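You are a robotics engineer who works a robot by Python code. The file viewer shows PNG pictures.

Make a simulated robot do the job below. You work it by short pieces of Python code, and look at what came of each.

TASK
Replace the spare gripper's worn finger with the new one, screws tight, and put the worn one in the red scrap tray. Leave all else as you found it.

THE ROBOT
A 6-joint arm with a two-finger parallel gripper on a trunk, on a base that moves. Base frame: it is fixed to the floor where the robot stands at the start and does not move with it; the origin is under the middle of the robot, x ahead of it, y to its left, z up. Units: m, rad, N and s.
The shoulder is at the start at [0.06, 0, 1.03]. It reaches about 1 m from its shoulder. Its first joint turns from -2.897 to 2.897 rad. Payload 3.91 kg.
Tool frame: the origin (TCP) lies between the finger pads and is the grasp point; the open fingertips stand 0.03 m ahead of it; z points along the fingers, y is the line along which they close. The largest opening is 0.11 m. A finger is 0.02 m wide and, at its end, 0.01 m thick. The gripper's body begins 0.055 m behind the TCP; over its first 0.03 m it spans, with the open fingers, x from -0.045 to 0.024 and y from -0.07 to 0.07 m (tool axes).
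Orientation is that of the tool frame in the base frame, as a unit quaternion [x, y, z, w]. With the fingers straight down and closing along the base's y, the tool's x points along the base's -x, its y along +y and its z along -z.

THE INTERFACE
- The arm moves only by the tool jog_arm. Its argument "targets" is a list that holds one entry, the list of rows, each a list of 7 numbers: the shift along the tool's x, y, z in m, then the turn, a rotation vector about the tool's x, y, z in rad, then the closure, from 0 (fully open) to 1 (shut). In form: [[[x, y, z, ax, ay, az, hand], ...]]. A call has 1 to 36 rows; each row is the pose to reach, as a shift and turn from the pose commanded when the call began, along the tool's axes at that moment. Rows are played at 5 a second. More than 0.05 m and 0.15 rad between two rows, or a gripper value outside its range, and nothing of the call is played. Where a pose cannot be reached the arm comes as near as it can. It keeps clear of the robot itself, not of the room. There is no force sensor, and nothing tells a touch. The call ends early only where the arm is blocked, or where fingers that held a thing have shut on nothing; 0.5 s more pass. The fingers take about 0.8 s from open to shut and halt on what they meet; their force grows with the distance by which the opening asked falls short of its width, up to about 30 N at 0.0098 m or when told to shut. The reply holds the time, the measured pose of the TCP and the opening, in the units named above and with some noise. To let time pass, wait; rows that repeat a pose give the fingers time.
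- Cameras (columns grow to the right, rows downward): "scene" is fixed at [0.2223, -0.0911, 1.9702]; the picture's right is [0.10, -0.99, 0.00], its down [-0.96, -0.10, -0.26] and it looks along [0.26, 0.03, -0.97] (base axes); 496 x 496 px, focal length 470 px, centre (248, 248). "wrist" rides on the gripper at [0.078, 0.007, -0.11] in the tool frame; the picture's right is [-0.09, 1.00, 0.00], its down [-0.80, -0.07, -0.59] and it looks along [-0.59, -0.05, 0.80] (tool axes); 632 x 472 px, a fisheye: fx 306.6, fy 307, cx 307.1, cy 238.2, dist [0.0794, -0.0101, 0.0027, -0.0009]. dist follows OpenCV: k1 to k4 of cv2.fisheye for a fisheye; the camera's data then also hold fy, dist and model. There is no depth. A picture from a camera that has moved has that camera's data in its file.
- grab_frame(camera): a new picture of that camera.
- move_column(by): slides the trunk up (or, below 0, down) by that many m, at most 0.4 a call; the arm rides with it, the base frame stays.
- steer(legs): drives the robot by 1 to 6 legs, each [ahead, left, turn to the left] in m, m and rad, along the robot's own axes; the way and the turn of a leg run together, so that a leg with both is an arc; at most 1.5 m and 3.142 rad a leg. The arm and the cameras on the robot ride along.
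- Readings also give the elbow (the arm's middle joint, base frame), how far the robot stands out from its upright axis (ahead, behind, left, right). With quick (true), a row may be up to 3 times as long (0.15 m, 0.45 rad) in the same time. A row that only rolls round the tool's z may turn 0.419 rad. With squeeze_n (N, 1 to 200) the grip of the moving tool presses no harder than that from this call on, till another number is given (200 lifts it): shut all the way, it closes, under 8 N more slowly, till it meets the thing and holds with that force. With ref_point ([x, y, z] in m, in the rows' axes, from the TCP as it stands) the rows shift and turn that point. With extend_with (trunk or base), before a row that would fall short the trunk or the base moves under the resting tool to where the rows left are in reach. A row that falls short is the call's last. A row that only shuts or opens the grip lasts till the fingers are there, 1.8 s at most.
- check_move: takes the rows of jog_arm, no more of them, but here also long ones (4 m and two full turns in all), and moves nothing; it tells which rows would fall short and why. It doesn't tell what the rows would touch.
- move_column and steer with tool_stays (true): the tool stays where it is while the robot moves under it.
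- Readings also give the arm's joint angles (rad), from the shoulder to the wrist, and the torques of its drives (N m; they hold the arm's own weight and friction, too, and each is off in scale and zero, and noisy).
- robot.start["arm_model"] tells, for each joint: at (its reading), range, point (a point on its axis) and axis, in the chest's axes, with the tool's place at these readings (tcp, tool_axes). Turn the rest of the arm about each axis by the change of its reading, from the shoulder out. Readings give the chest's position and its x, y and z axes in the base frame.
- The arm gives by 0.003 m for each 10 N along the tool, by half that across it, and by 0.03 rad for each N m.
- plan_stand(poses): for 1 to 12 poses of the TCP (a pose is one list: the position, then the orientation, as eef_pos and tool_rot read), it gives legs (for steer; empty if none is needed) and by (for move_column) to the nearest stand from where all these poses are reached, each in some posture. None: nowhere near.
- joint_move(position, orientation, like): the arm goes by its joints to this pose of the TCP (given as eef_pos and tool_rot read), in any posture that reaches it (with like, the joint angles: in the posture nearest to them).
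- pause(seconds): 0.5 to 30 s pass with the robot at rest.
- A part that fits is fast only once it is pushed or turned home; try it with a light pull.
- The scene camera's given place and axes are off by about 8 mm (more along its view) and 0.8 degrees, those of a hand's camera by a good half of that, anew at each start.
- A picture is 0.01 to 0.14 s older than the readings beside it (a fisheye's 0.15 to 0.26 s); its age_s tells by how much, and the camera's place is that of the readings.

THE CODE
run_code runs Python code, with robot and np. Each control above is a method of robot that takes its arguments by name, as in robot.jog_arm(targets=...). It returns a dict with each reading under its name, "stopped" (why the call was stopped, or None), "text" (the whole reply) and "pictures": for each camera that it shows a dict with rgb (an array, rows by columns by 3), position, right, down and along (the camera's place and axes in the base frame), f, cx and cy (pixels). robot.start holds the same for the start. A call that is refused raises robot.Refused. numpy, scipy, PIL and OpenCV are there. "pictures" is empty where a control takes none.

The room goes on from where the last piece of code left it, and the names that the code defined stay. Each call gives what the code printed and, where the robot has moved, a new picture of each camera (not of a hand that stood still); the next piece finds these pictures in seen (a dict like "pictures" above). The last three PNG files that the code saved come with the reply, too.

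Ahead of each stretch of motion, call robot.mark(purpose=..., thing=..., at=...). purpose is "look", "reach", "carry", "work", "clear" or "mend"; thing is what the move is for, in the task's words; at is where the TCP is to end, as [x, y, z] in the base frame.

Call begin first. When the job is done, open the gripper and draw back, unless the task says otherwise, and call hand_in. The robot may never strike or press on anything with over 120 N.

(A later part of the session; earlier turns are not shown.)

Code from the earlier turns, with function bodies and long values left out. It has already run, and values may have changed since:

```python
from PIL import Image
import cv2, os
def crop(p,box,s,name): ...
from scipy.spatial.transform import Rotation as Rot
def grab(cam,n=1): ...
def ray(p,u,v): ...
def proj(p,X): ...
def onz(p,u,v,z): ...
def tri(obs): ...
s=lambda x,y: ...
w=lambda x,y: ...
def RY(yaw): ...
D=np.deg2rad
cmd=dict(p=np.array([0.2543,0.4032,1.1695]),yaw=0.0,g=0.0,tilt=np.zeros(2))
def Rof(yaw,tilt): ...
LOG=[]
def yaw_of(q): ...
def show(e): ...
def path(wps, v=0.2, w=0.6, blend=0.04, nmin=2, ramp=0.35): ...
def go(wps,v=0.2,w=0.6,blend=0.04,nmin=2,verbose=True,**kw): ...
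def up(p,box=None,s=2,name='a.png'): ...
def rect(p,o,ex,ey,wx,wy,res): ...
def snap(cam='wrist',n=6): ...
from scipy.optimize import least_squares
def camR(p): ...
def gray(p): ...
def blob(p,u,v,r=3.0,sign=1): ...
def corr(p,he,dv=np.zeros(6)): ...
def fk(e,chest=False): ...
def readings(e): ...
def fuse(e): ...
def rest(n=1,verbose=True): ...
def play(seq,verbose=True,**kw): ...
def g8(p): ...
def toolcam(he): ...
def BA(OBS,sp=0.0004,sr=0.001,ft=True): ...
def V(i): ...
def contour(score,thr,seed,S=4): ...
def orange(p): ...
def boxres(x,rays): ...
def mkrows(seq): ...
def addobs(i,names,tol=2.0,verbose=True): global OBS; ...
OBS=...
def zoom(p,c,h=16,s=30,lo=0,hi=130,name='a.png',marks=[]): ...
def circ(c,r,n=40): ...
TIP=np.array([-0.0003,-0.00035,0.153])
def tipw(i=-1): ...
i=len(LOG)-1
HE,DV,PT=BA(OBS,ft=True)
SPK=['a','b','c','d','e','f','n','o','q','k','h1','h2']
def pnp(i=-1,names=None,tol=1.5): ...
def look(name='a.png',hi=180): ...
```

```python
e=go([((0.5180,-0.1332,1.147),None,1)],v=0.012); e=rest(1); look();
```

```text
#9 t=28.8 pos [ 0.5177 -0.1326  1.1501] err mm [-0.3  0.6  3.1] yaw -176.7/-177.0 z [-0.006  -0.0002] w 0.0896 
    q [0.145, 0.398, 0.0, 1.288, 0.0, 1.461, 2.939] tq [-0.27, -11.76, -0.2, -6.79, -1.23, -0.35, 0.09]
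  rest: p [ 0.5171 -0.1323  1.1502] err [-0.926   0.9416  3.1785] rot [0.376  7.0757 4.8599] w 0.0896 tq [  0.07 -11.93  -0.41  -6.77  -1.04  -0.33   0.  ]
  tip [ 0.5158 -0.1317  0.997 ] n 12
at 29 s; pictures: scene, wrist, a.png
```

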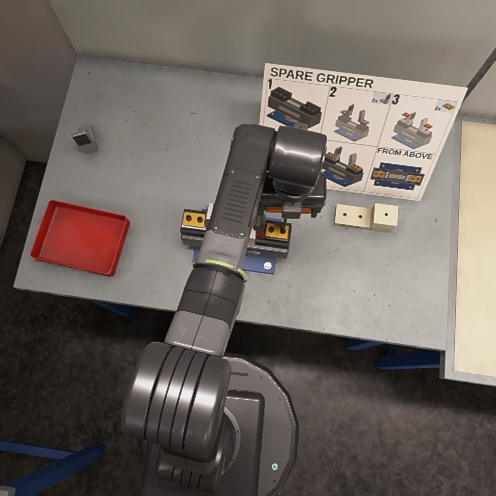

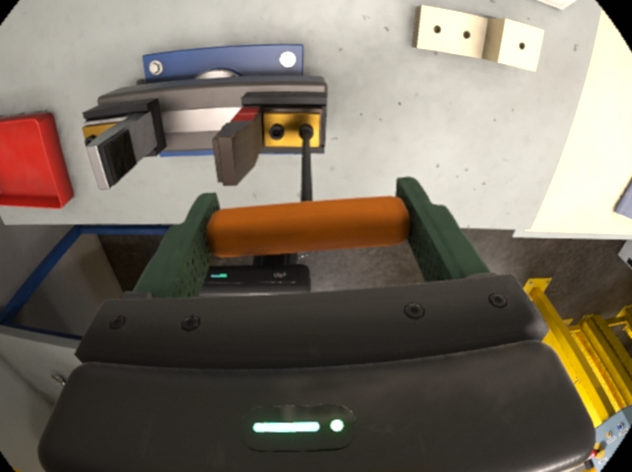

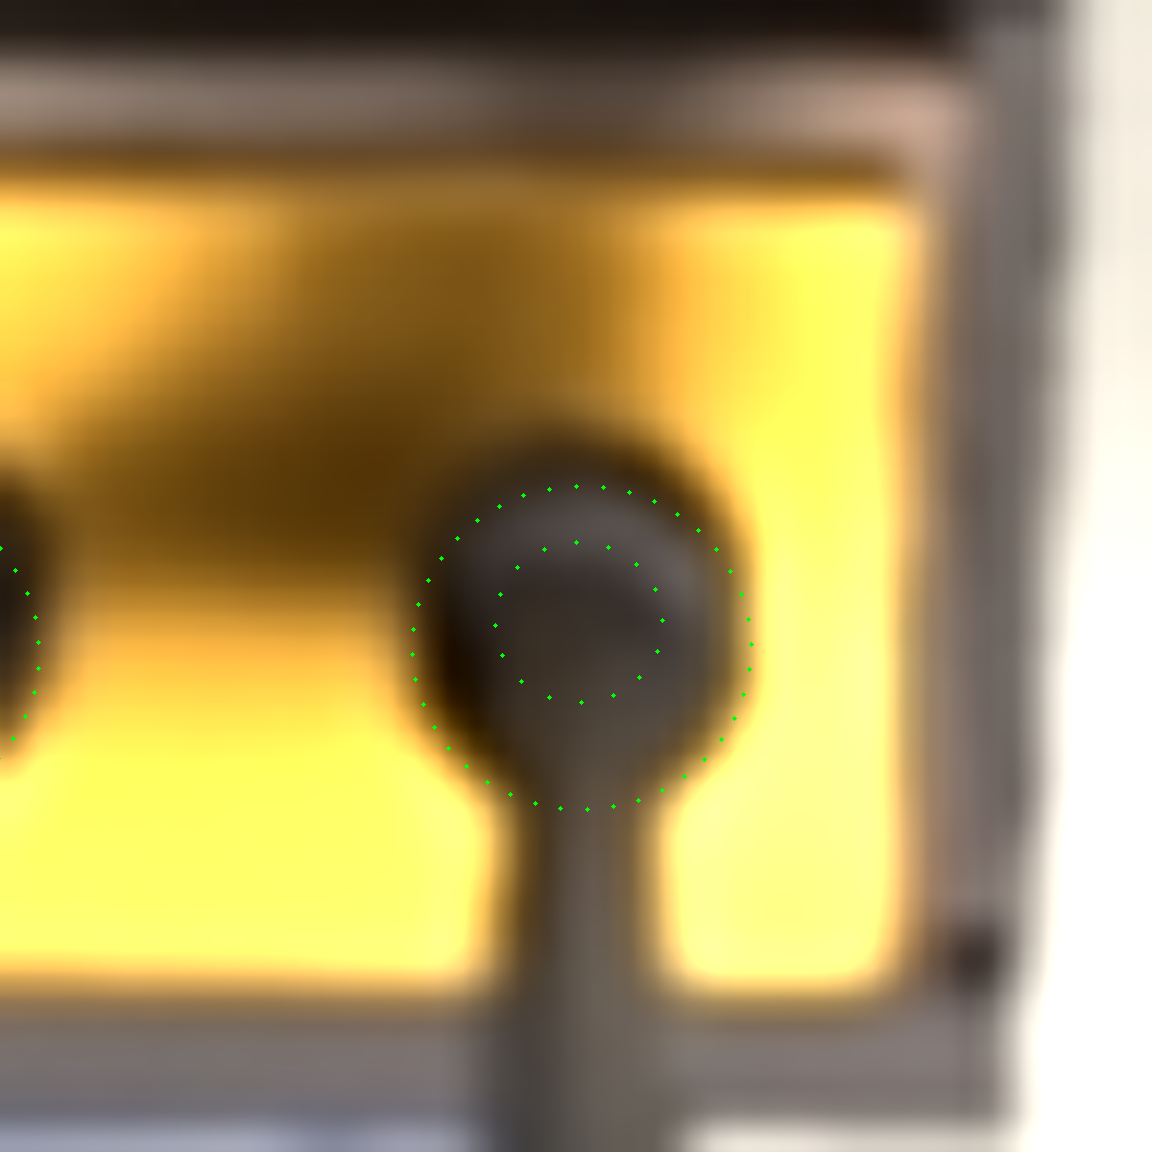

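```python
def brief(e):
    dy=(yaw_of(Rot.from_matrix(e['R']).as_quat())-e['cmd']['yaw']+np.pi)%(2*np.pi)-np.pi
    print('#%d yaw %.1f lag %.1f mrad  z %.4f (cmd %.4f) tip'%(len(LOG)-1,np.rad2deg(e['cmd']['yaw']),dy*1000,e['p'][2],e['cmd']['p'][2]),tipw(),'w',e['grip_width'],'q7',e['joint angles'][6],'tq',e['joint torques'])
    e['lag']=dy; return dy
for k in range(6):
    e=go([(cmd['p'],cmd['yaw']+D(12),1)],w=0.5,verbose=False); brief(e)
    if e['stopped'] or e['p'][2]<1.148 or abs(e['joint torques'][6])>0.3: break
look();
```

```text
#10 yaw -165.0 lag -2.1 mrad  z 1.1501 (cmd 1.1470) tip [ 0.5157 -0.1321  0.9971] w 0.0896 q7 2.737 tq [-0.74, -10.93, -0.39, -6.16, -0.95, -0.41, 0.02]
#11 yaw -153.0 lag -2.0 mrad  z 1.1498 (cmd 1.1470) tip [ 0.5161 -0.1322  0.9968] w 0.0896 q7 2.525 tq [-0.1, -10.97, -0.53, -6.06, -0.74, -0.42, -0.02]
#12 yaw -141.0 lag -4.7 mrad  z 1.1504 (cmd 1.1470) tip [ 0.516  -0.1325  0.9974] w 0.0896 q7 2.321 tq [-0.53, -12.55, -0.31, -6.9, -1.08, -0.47, 0.0]
#13 yaw -129.0 lag -1.2 mrad  z 1.1503 (cmd 1.1470) tip [ 0.5157 -0.1326  0.9973] w 0.0896 q7 2.107 tq [0.41, -13.21, -1.0, -6.04, -1.01, -0.26, -0.01]
#14 yaw -117.0 lag 0.8 mrad  z 1.1502 (cmd 1.1470) tip [ 0.5156 -0.1324  0.9972] w 0.0896 q7 1.897 tq [-0.52, -12.47, -0.42, -7.25, -1.09, -0.8, 0.05]
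#15 yaw -105.0 lag -3.9 mrad  z 1.1505 (cmd 1.1470) tip [ 0.5155 -0.1323  0.9975] w 0.0896 q7 1.686 tq [0.09, -11.25, -0.4, -5.65, -1.09, -0.54, -0.03]
  tip [ 0.5155 -0.1323  0.9975] n 0
at 36 s; pictures: scene, wrist, a.png
```

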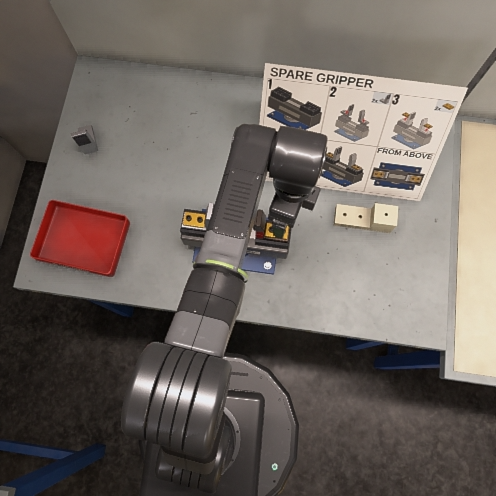

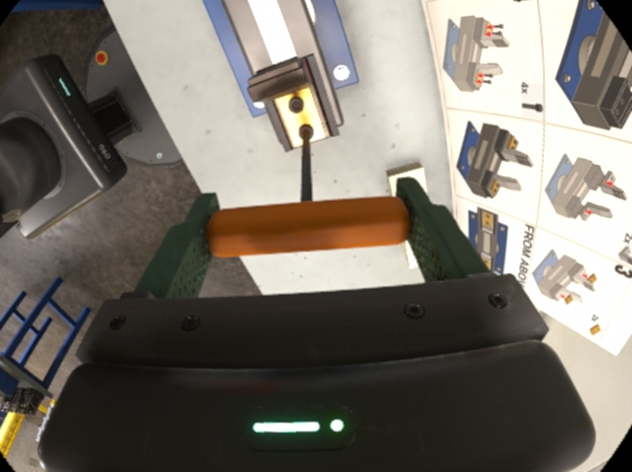

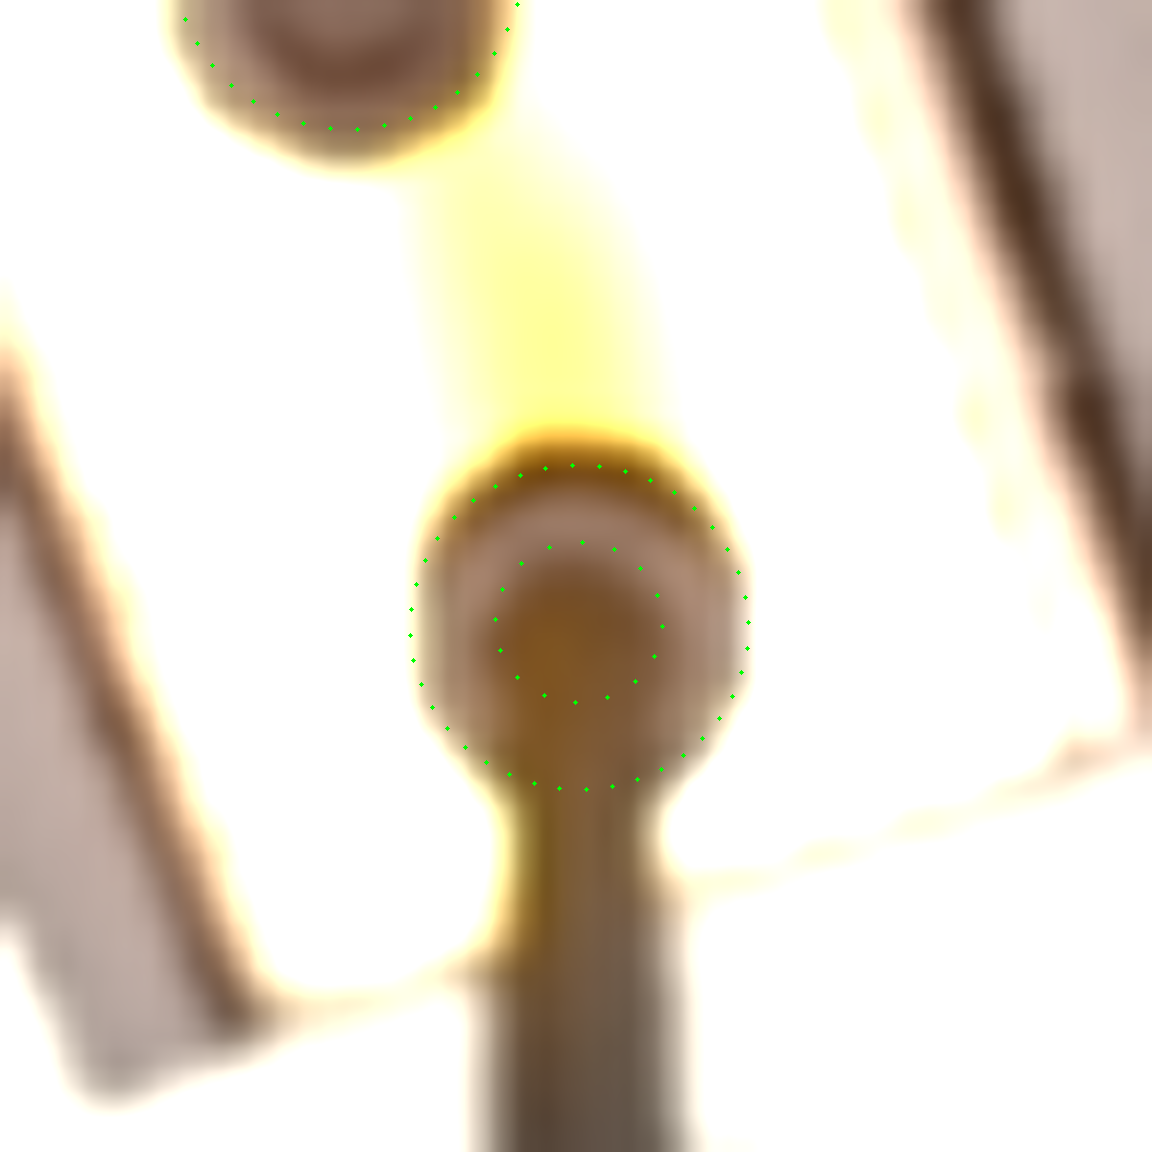

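```python
e=go([(cmd['p'],D(160),1)],w=1.5,verbose=False); brief(e); e=rest(1); look();
print(V(-1)['pt'],V(9)['pt'])
```

```text
#16 yaw 160.0 lag -7.5 mrad  z 1.1510 (cmd 1.1470) tip [ 0.5156 -0.132   0.998 ] w 0.0896 q7 -2.93 tq [-0.16, -11.67, -0.66, -5.6, -1.24, -0.62, 0.18]
  rest: p [ 0.5164 -0.1327  1.151 ] err [-1.6025  0.5306  4.0141] rot [ 1.6489  4.311  -6.7783] w 0.0896 tq [  0.18 -11.21   0.05  -6.09  -1.21  -0.53  -0.06]
  tip [ 0.5156 -0.1318  0.998 ] n 8
[ 0.5164 -0.1325  1.151 ] [ 0.5171 -0.1322  1.15  ]
at 40 s; pictures: scene, wrist, a.png
```

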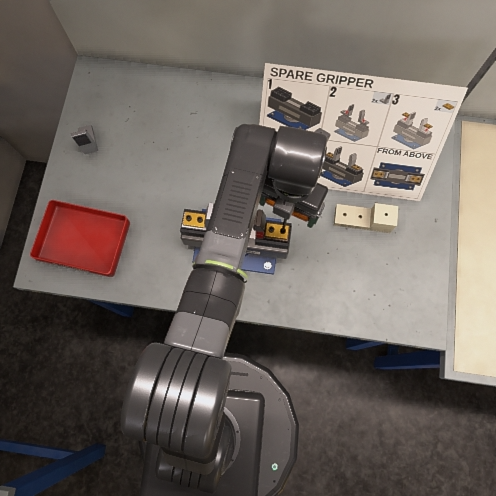

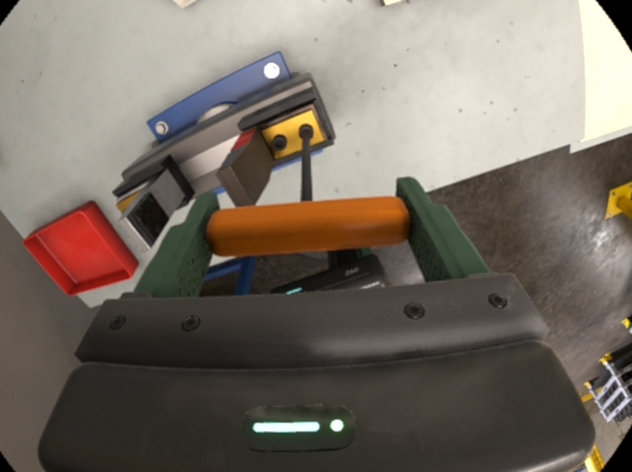

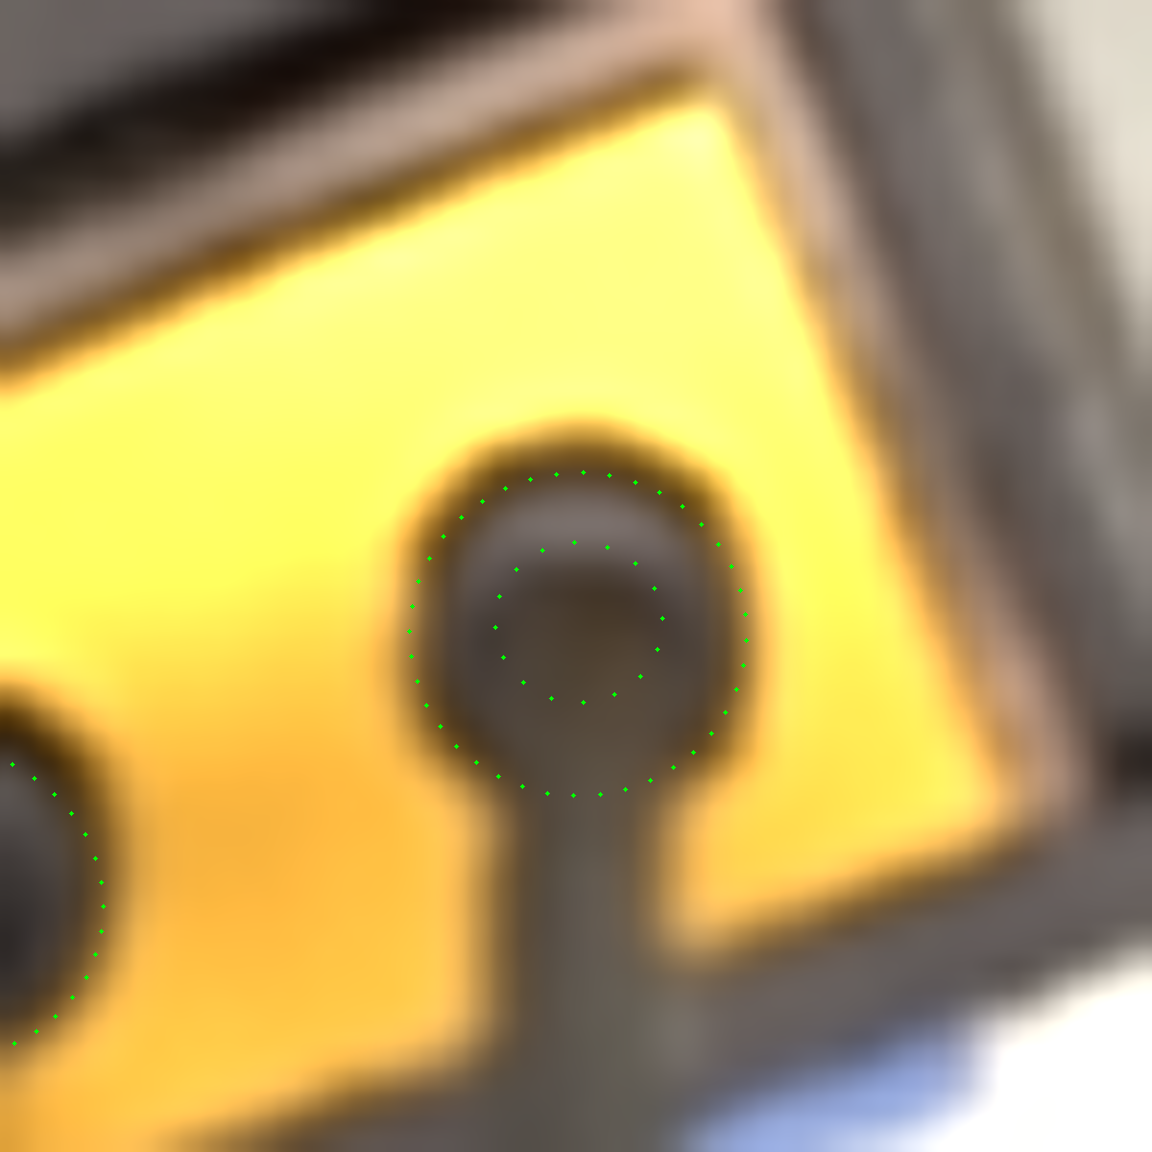

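```python
Z2=np.zeros(2)
def rollseq(p,y0,y1,step=0.38,g=1):
    n=int(np.ceil(abs(y1-y0)/step))+2; wgt=np.ones(n); wgt[0]=wgt[-1]=0.3; 
    if n>3: wgt[1]=wgt[-2]=0.7
    return [(np.array(p,float),y0+(y1-y0)*f,g,Z2) for f in np.cumsum(wgt)/wgt.sum()]
def zseq(p0,p1,yaw,fr,g=1): return [(np.array(p0)+(np.array(p1)-np.array(p0))*f,yaw,g,Z2) for f in fr]
def rewind(xy,zseat,yaw1,press=0.002,lift=0.010):
    top=np.r_[xy,zseat+lift]; bot=np.r_[xy,zseat-press]
    seq=zseq(cmd['p'],top,cmd['yaw'],[0.3,0.75,1])+rollseq(top,cmd['yaw'],yaw1)+zseq(top,bot,yaw1,[0.3,0.6,0.85,1])
    e=play(seq,verbose=False); brief(e); return e
def stroke(yaw1,step=0.3):
    e=play(rollseq(cmd['p'],cmd['yaw'],yaw1,step),verbose=False); brief(e); return e
XY1=np.array([0.5179,-0.1332])
e=rewind(XY1,1.151,D(-145))
if e['p'][2]<1.1525:
    e=stroke(D(160)); rest(1)
look();
```

```text
#17 yaw -145.0 lag -1.5 mrad  z 1.1520 (cmd 1.1490) tip [ 0.5159 -0.1316  0.999 ] w 0.0896 q7 2.389 tq [-0.48, -12.71, -0.61, -6.14, -0.72, -0.59, 0.04]
#18 yaw 160.0 lag -3.8 mrad  z 1.1521 (cmd 1.1490) tip [ 0.5165 -0.1319  0.9991] w 0.0896 q7 -2.937 tq [-0.46, -10.78, -0.43, -6.19, -0.77, -0.62, 0.0]
  rest: p [ 0.5171 -0.1332  1.1521] err [-0.8464 -0.0379  3.0584] rot [ 5.7047  3.0529 -3.6867] w 0.0896 tq [ -0.35 -11.11  -0.51  -6.43  -0.74  -0.75  -0.04]
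  tip [ 0.5156 -0.1318  0.999 ] n 8
at 50 s; pictures: scene, wrist, a.png
```

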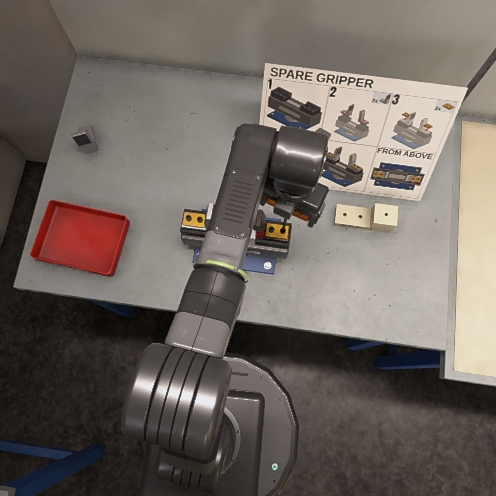

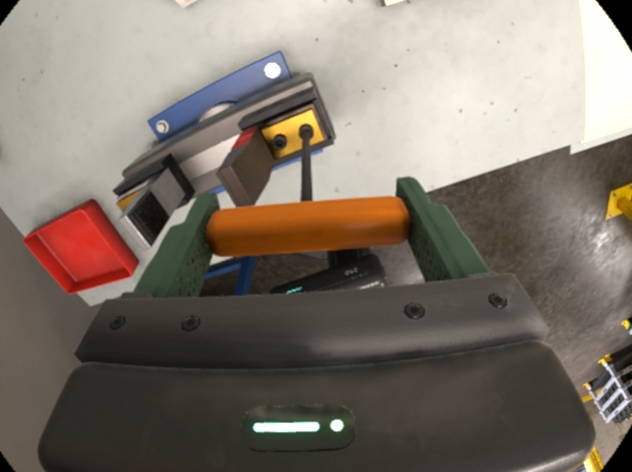

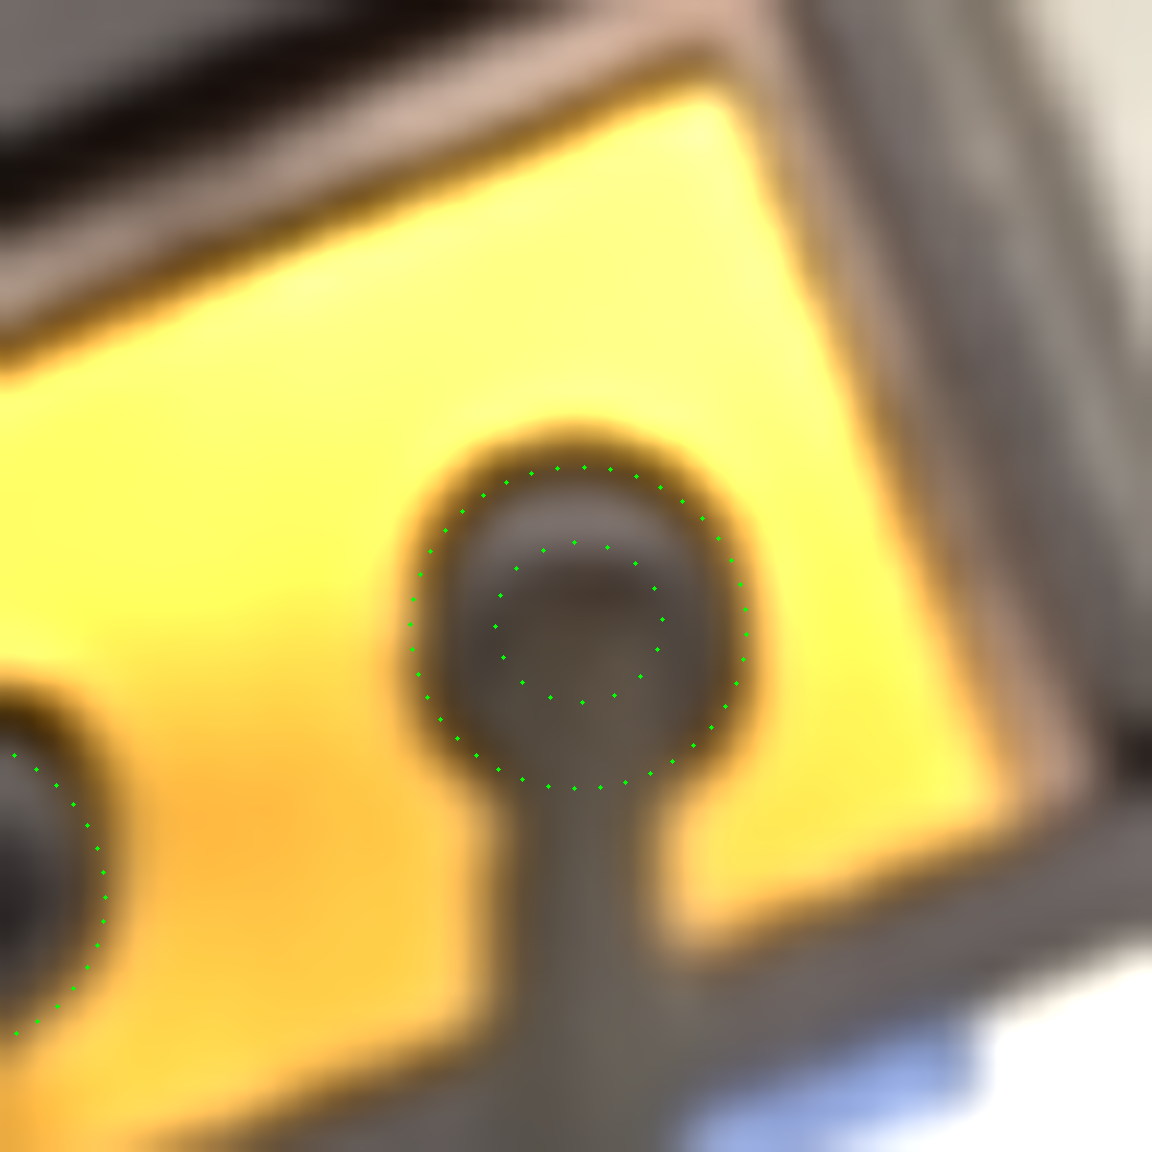

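```python
def handle_shift(i=-1,ref=9):
    out=[]
    for j in (ref,i):
        o=np.clip((orange(LOG[j]['W2'])[185:265,195:425]-0.3)/0.3,0,1); Y,X=np.mgrid[:80,:230]; L=slice(30,80);R_=slice(150,200)
        out.append([(o[:,L]*Y[:,L]).sum()/o[:,L].sum(),(o[:,R_]*Y[:,R_]).sum()/o[:,R_].sum()])
    return np.diff(out,axis=0)[0]
zs=V(-1)['pt'][2]
for k in range(2):
    e=rewind(XY1,zs,D(-145))
    if e['p'][2]>zs+0.002 or e['stopped']: print('not seated'); break
    e=stroke(D(160)); rest(1,False); pnp(); z2=V(-1)['pt'][2]; print('z',z2,'rise',(z2-zs)*1000,handle_shift())
    dz=z2-zs; zs=z2
    if dz<0.0006: break
look();
```

```text
#19 yaw -145.0 lag -2.2 mrad  z 1.1521 (cmd 1.1500) tip [ 0.5152 -0.1324  0.9991] w 0.0896 q7 2.388 tq [-0.32, -12.59, -0.14, -6.95, -0.97, -0.82, 0.02]
#20 yaw 160.0 lag -5.0 mrad  z 1.1534 (cmd 1.1500) tip [ 0.5164 -0.1323  1.0004] w 0.0896 q7 -2.936 tq [0.04, -12.02, -0.84, -6.85, -0.76, -0.67, -0.06]
z 1.1532859897789898 rise 1.2979284969123484 [-0.4409  0.0493]
#21 yaw -145.0 lag 5.1 mrad  z 1.1526 (cmd 1.1513) tip [ 0.5163 -0.1333  0.9996] w 0.0896 q7 2.382 tq [0.26, -13.76, -0.36, -7.26, -1.09, -0.31, 0.03]
#22 yaw 160.0 lag -3.1 mrad  z 1.1543 (cmd 1.1513) tip [ 0.5166 -0.1326  1.0013] w 0.0896 q7 -2.934 tq [0.22, -11.58, -0.36, -7.3, -0.69, -0.45, -0.02]
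z 1.1542124216416496 rise 0.9264318626598378 [-0.3819  0.0355]
  tip [ 0.5157 -0.1316  1.0012] n 8
at 70 s; pictures: scene, wrist, a.png
```

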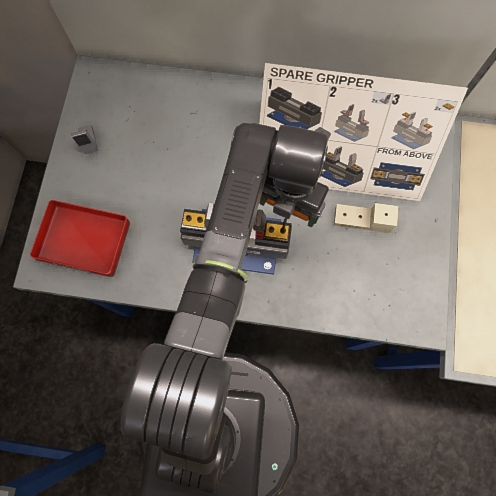

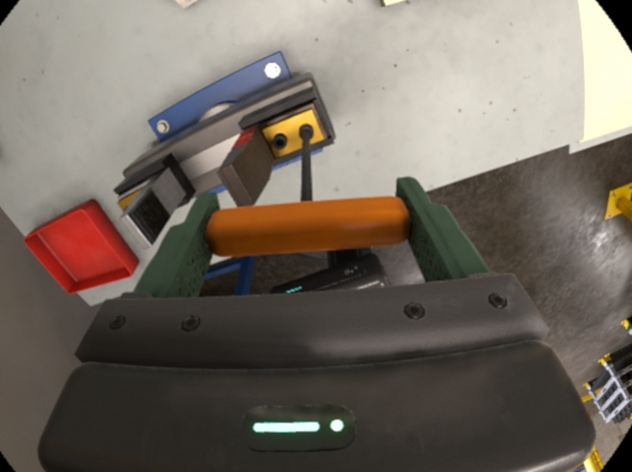

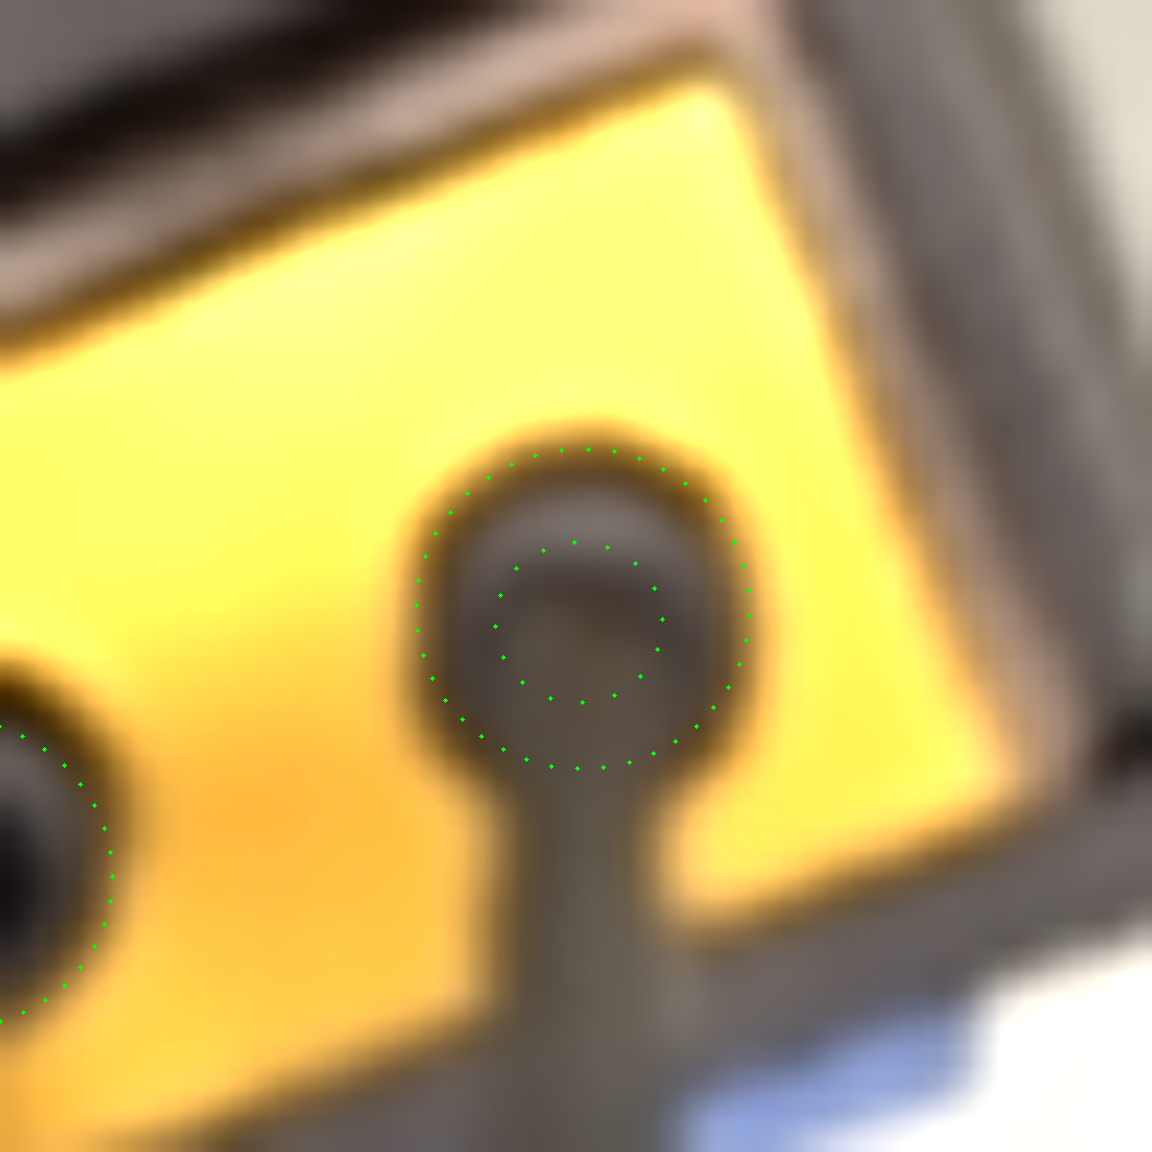

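```python
def unscrew(XY,n,press=0.0015):
    global zs
    for k in range(n):
        e=rewind(XY,zs,D(-145),press=press)
        if e['p'][2]>zs+0.002 or e['stopped']: print('not seated'); return 'ns'
        e=stroke(D(160),0.38); rest(1,False); pnp(); z2=V(-1)['pt'][2]; print('z',z2,'rise',(z2-zs)*1000,handle_shift())
        dz=z2-zs; zs=z2
        if dz<0.0006: return 'free'
print(unscrew(XY1,3))
look();
```

```text
#23 yaw -145.0 lag -4.9 mrad  z 1.1538 (cmd 1.1527) tip [ 0.515  -0.1319  1.0008] w 0.0896 q7 2.389 tq [0.31, -12.27, -0.31, -7.9, -1.05, -0.68, -0.02]
#24 yaw 160.0 lag -0.7 mrad  z 1.1554 (cmd 1.1527) tip [ 0.5167 -0.1324  1.0024] w 0.0896 q7 -2.939 tq [-0.84, -12.62, -0.42, -6.27, -0.68, -0.72, 0.06]
z 1.1553985322914073 rise 1.18611064975771 [-0.3377  0.0369]
#25 yaw -145.0 lag 3.5 mrad  z 1.1546 (cmd 1.1539) tip [ 0.5164 -0.1325  1.0016] w 0.0896 q7 2.382 tq [-0.41, -13.78, -0.56, -8.41, -1.19, -0.38, 0.02]
#26 yaw 160.0 lag 5.1 mrad  z 1.1543 (cmd 1.1539) tip [ 0.5162 -0.1322  1.0013] w 0.0896 q7 -2.943 tq [-0.4, -13.28, -0.79, -6.51, -0.95, -0.4, -0.02]
z 1.1545294781057382 rise -0.8690541856690714 [-0.3337  0.0114]
free
  tip [ 0.5161 -0.1318  1.0015] n 8
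at 89 s; pictures: scene, wrist, a.png
```

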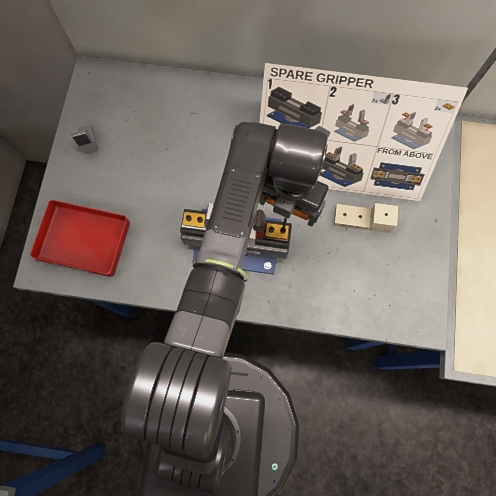

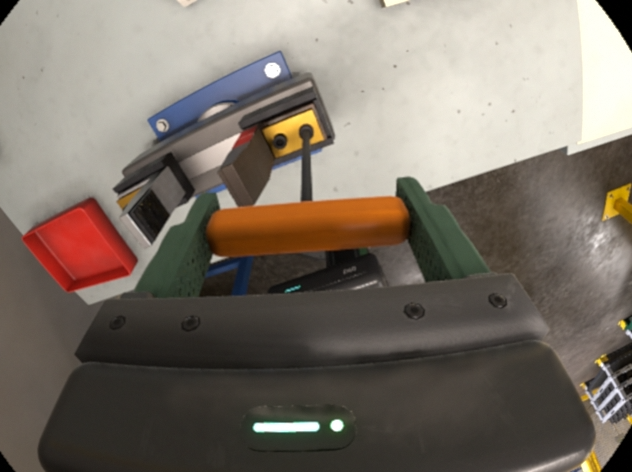

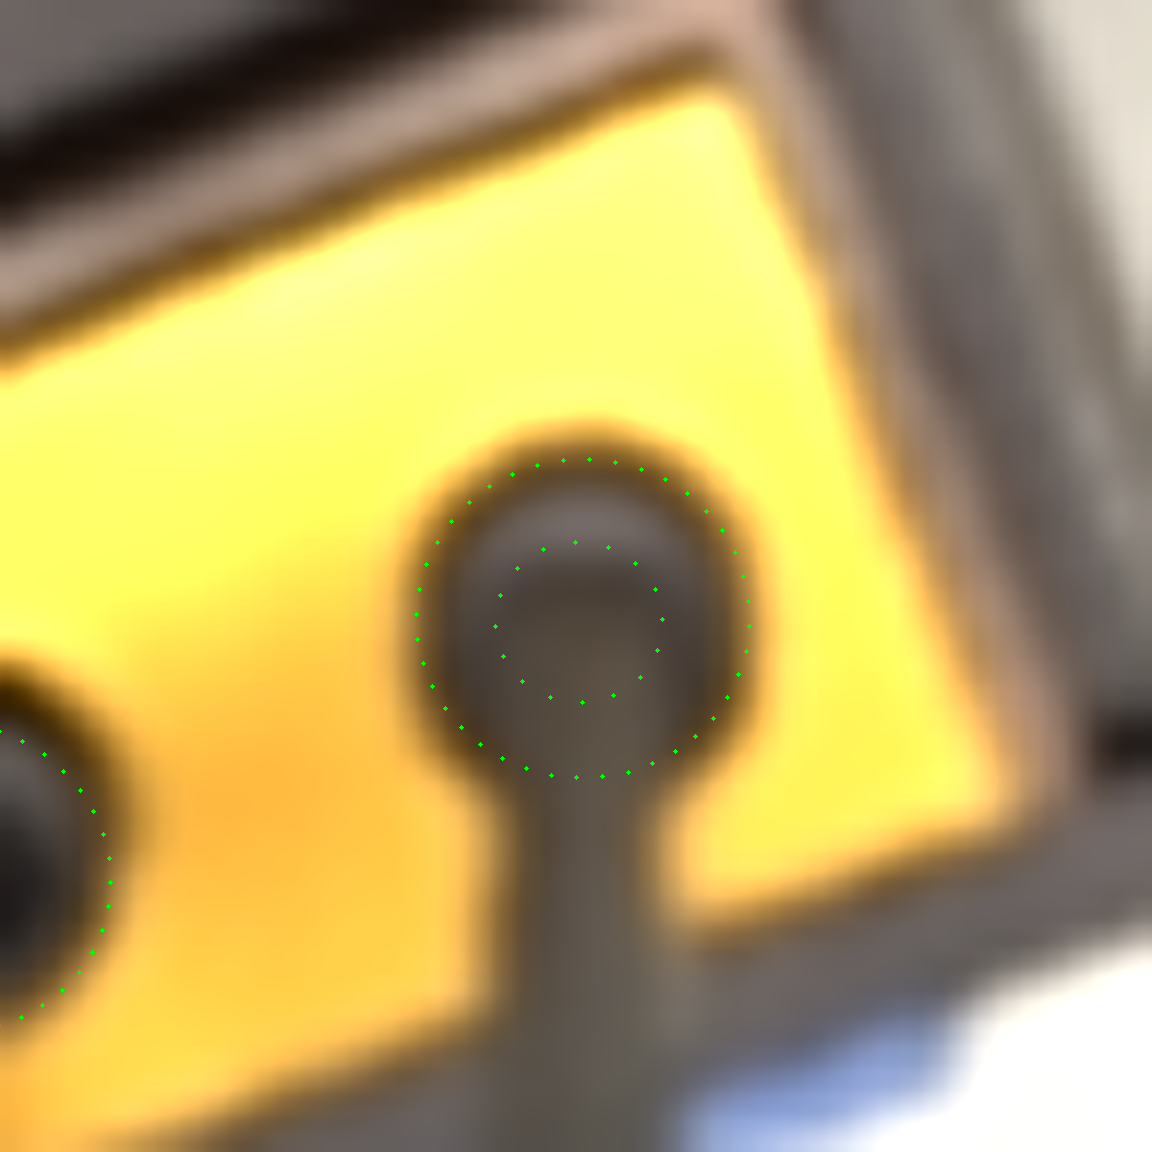

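```python
robot.mark(purpose='work',thing='inner screw of the worn finger',at=[0.5168,-0.1066,1.150])
XY2=np.array([0.5184,-0.1070])
seq=path([(np.r_[XY1,1.166],D(155),1),(np.r_[XY2,1.166],D(135),1)],v=0.05,blend=0.003)
seq+=rollseq(np.r_[XY2,1.166],D(135),D(-174))+zseq(np.r_[XY2,1.166],np.r_[XY2,1.159],D(-174),[.5,1])
e=play(seq,verbose=False); brief(e); rest(1); print(PT['sIn']); look();
```

```text
#27 yaw -174.0 lag 5.2 mrad  z 1.1594 (cmd 1.1590) tip [ 0.5179 -0.106   1.0064] w 0.0896 q7 2.939 tq [0.02, -14.25, -0.56, -8.01, -1.22, -0.14, -0.03]
  rest: p [ 0.5182 -0.1066  1.1592] err [-0.188   0.3829  0.2216] rot [3.4505 3.1144 2.6416] w 0.0896 tq [  0.2  -14.24  -0.4   -9.07  -1.17  -0.05  -0.03]
[ 0.5167 -0.1066  1.    ]
  tip [ 0.5175 -0.1055  1.006 ] n 12
at 95 s; pictures: scene, wrist, a.png
```

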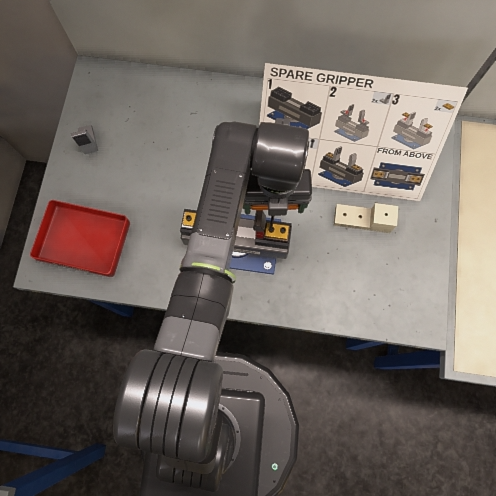

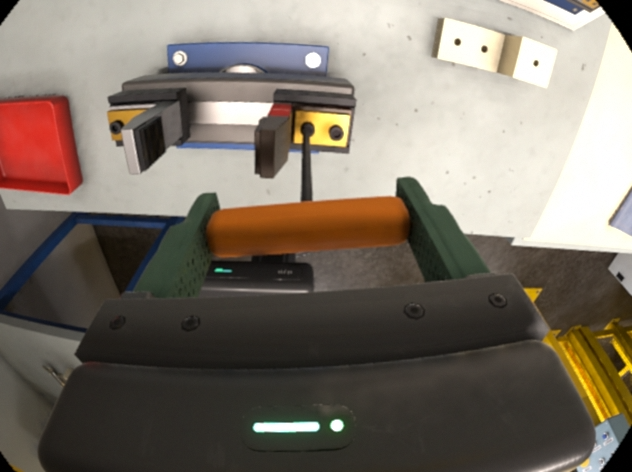

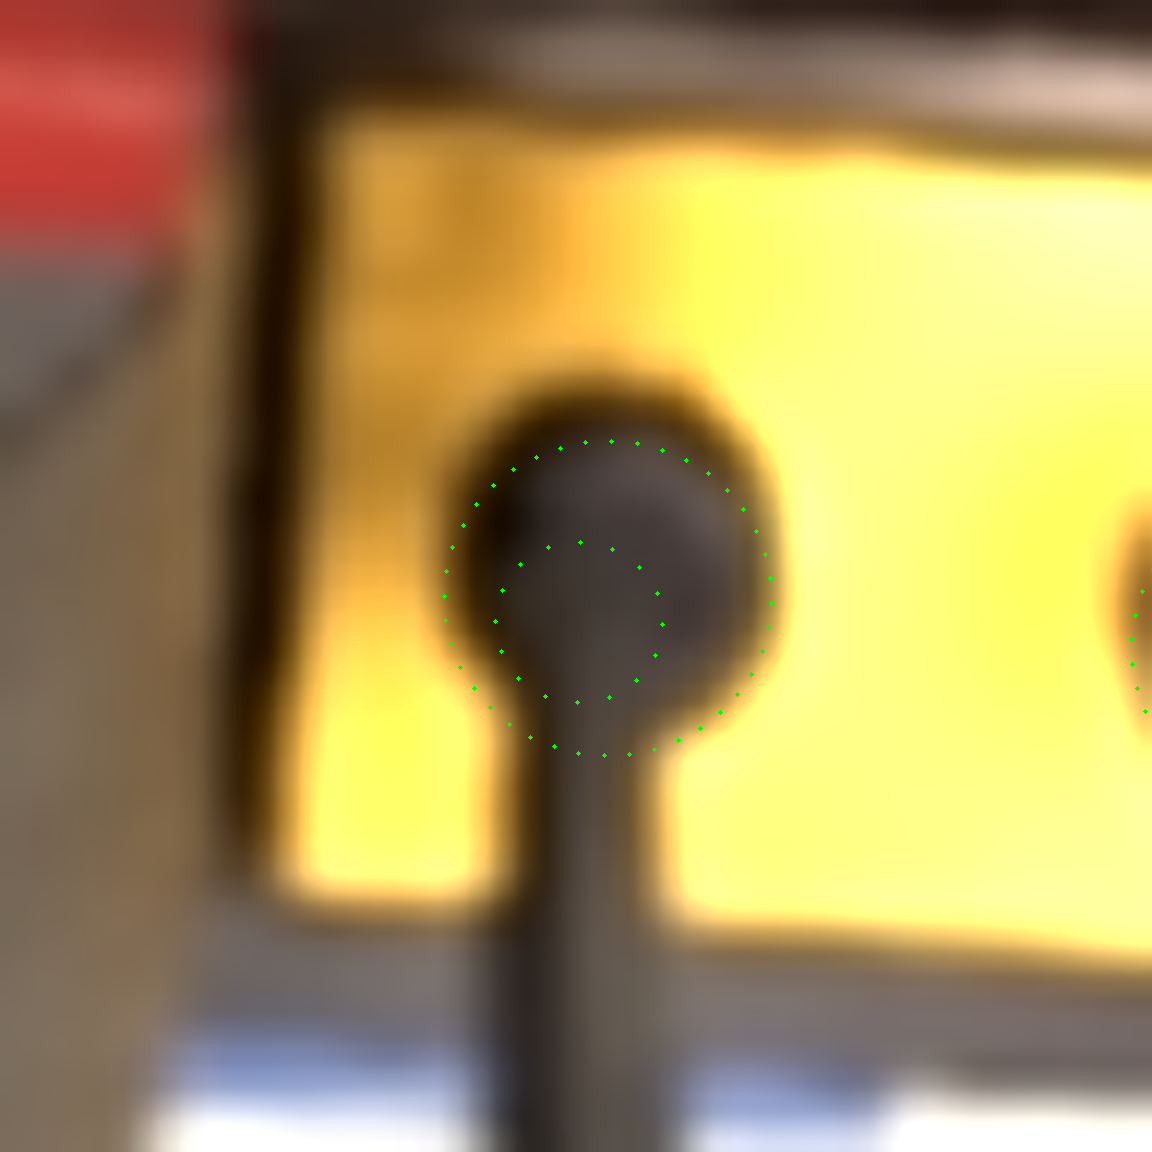

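```python
XY2=np.array([0.5180,-0.1082])
e=go([(np.r_[XY2,1.156],None,1),(np.r_[XY2,1.148],None,1)],v=0.015,verbose=False); brief(e)
for k in range(7):
    e=play([(cmd['p'],cmd['yaw']+D(3),1,Z2)],verbose=False); brief(e)
look();
```

```text
#28 yaw -174.0 lag -2.5 mrad  z 1.1508 (cmd 1.1480) tip [ 0.5171 -0.106   0.9978] w 0.0896 q7 2.948 tq [-0.49, -11.07, -0.01, -5.37, -0.69, 0.16, -0.02]
#29 yaw -171.0 lag -10.6 mrad  z 1.1511 (cmd 1.1480) tip [ 0.5174 -0.1067  0.9981] w 0.0896 q7 2.901 tq [0.37, -11.44, -0.2, -6.41, -0.91, 0.12, -0.12]
#30 yaw -168.0 lag -4.8 mrad  z 1.1507 (cmd 1.1480) tip [ 0.5169 -0.1073  0.9977] w 0.0896 q7 2.841 tq [0.49, -10.81, -0.14, -5.01, -0.86, -0.01, -0.12]
#31 yaw -165.0 lag -2.5 mrad  z 1.1510 (cmd 1.1480) tip [ 0.5175 -0.1061  0.998 ] w 0.0896 q7 2.786 tq [0.09, -11.46, -0.29, -6.43, -0.99, 0.17, -0.09]
#32 yaw -162.0 lag -1.9 mrad  z 1.1508 (cmd 1.1480) tip [ 0.5172 -0.1071  0.9978] w 0.0896 q7 2.735 tq [0.23, -12.0, -0.33, -5.92, -1.01, -0.04, -0.11]
#33 yaw -159.0 lag -5.4 mrad  z 1.1499 (cmd 1.1480) tip [ 0.5169 -0.107   0.9969] w 0.0896 q7 2.686 tq [0.25, -11.92, -0.48, -5.86, -0.84, -0.08, -0.04]
#34 yaw -156.0 lag -6.3 mrad  z 1.1507 (cmd 1.1480) tip [ 0.5171 -0.1069  0.9977] w 0.0896 q7 2.634 tq [-0.01, -11.91, -0.41, -5.67, -0.93, -0.12, -0.01]
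#35 yaw -153.0 lag 3.2 mrad  z 1.1501 (cmd 1.1480) tip [ 0.5175 -0.1069  0.9971] w 0.0896 q7 2.574 tq [0.53, -11.7, -0.86, -7.12, -1.39, -0.02, 0.07]
  tip [ 0.5175 -0.1069  0.9971] n 0
at 101 s; pictures: scene, wrist, a.png
```

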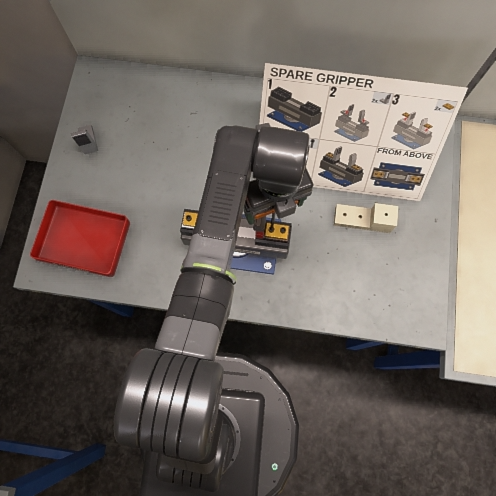

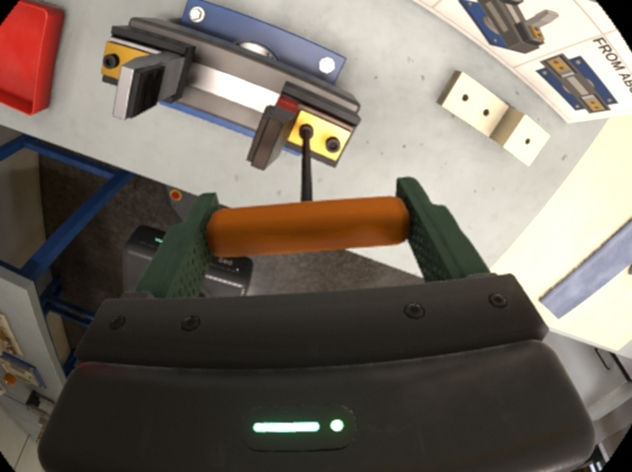

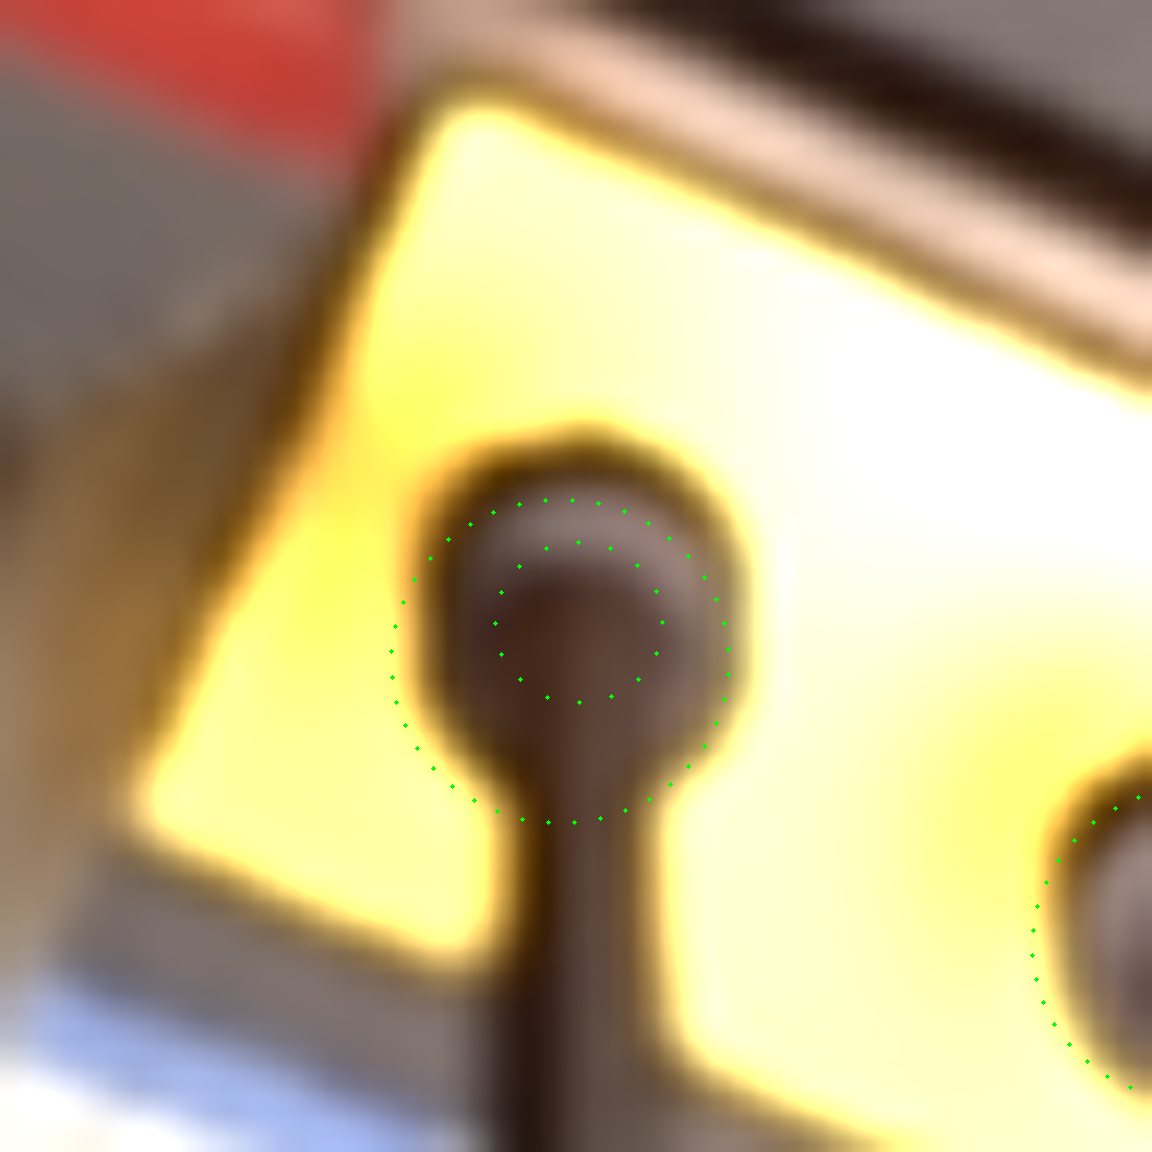

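```python
e=stroke(D(163),0.38); rest(1,False); pnp(); zs=V(-1)['pt'][2]; print(zs)
def unscrew(XY,n,y0,y1,press=0.002):
    global zs
    for k in range(n):
        e=rewind(XY,zs,y0,press=press)
        if e['p'][2]>zs+0.002 or e['stopped']: print('not seated'); return 'ns'
        e=stroke(y1,0.38); rest(1,False); pnp(); z2=V(-1)['pt'][2]; print('z',z2,'rise',(z2-zs)*1000,handle_shift())
        dz=z2-zs; zs=z2
        if dz<0.0006: return 'free'
print(unscrew(XY2,4,D(-174),D(163)))
look();
```

```text
#36 yaw 163.0 lag -1.8 mrad  z 1.1516 (cmd 1.1480) tip [ 0.5178 -0.1067  0.9986] w 0.0896 q7 -2.936 tq [0.0, -12.08, -0.39, -6.37, -0.88, -0.36, 0.06]
1.1512978295669893
#37 yaw -174.0 lag 1.4 mrad  z 1.1553 (cmd 1.1493) tip [ 0.517  -0.107   1.0023] w 0.0896 q7 2.944 tq [-0.09, -8.99, -0.73, -4.29, -0.38, 0.1, 0.0]
not seated
ns
  tip [ 0.5166 -0.107   1.0022] n 12
at 110 s; pictures: scene, wrist, a.png
```

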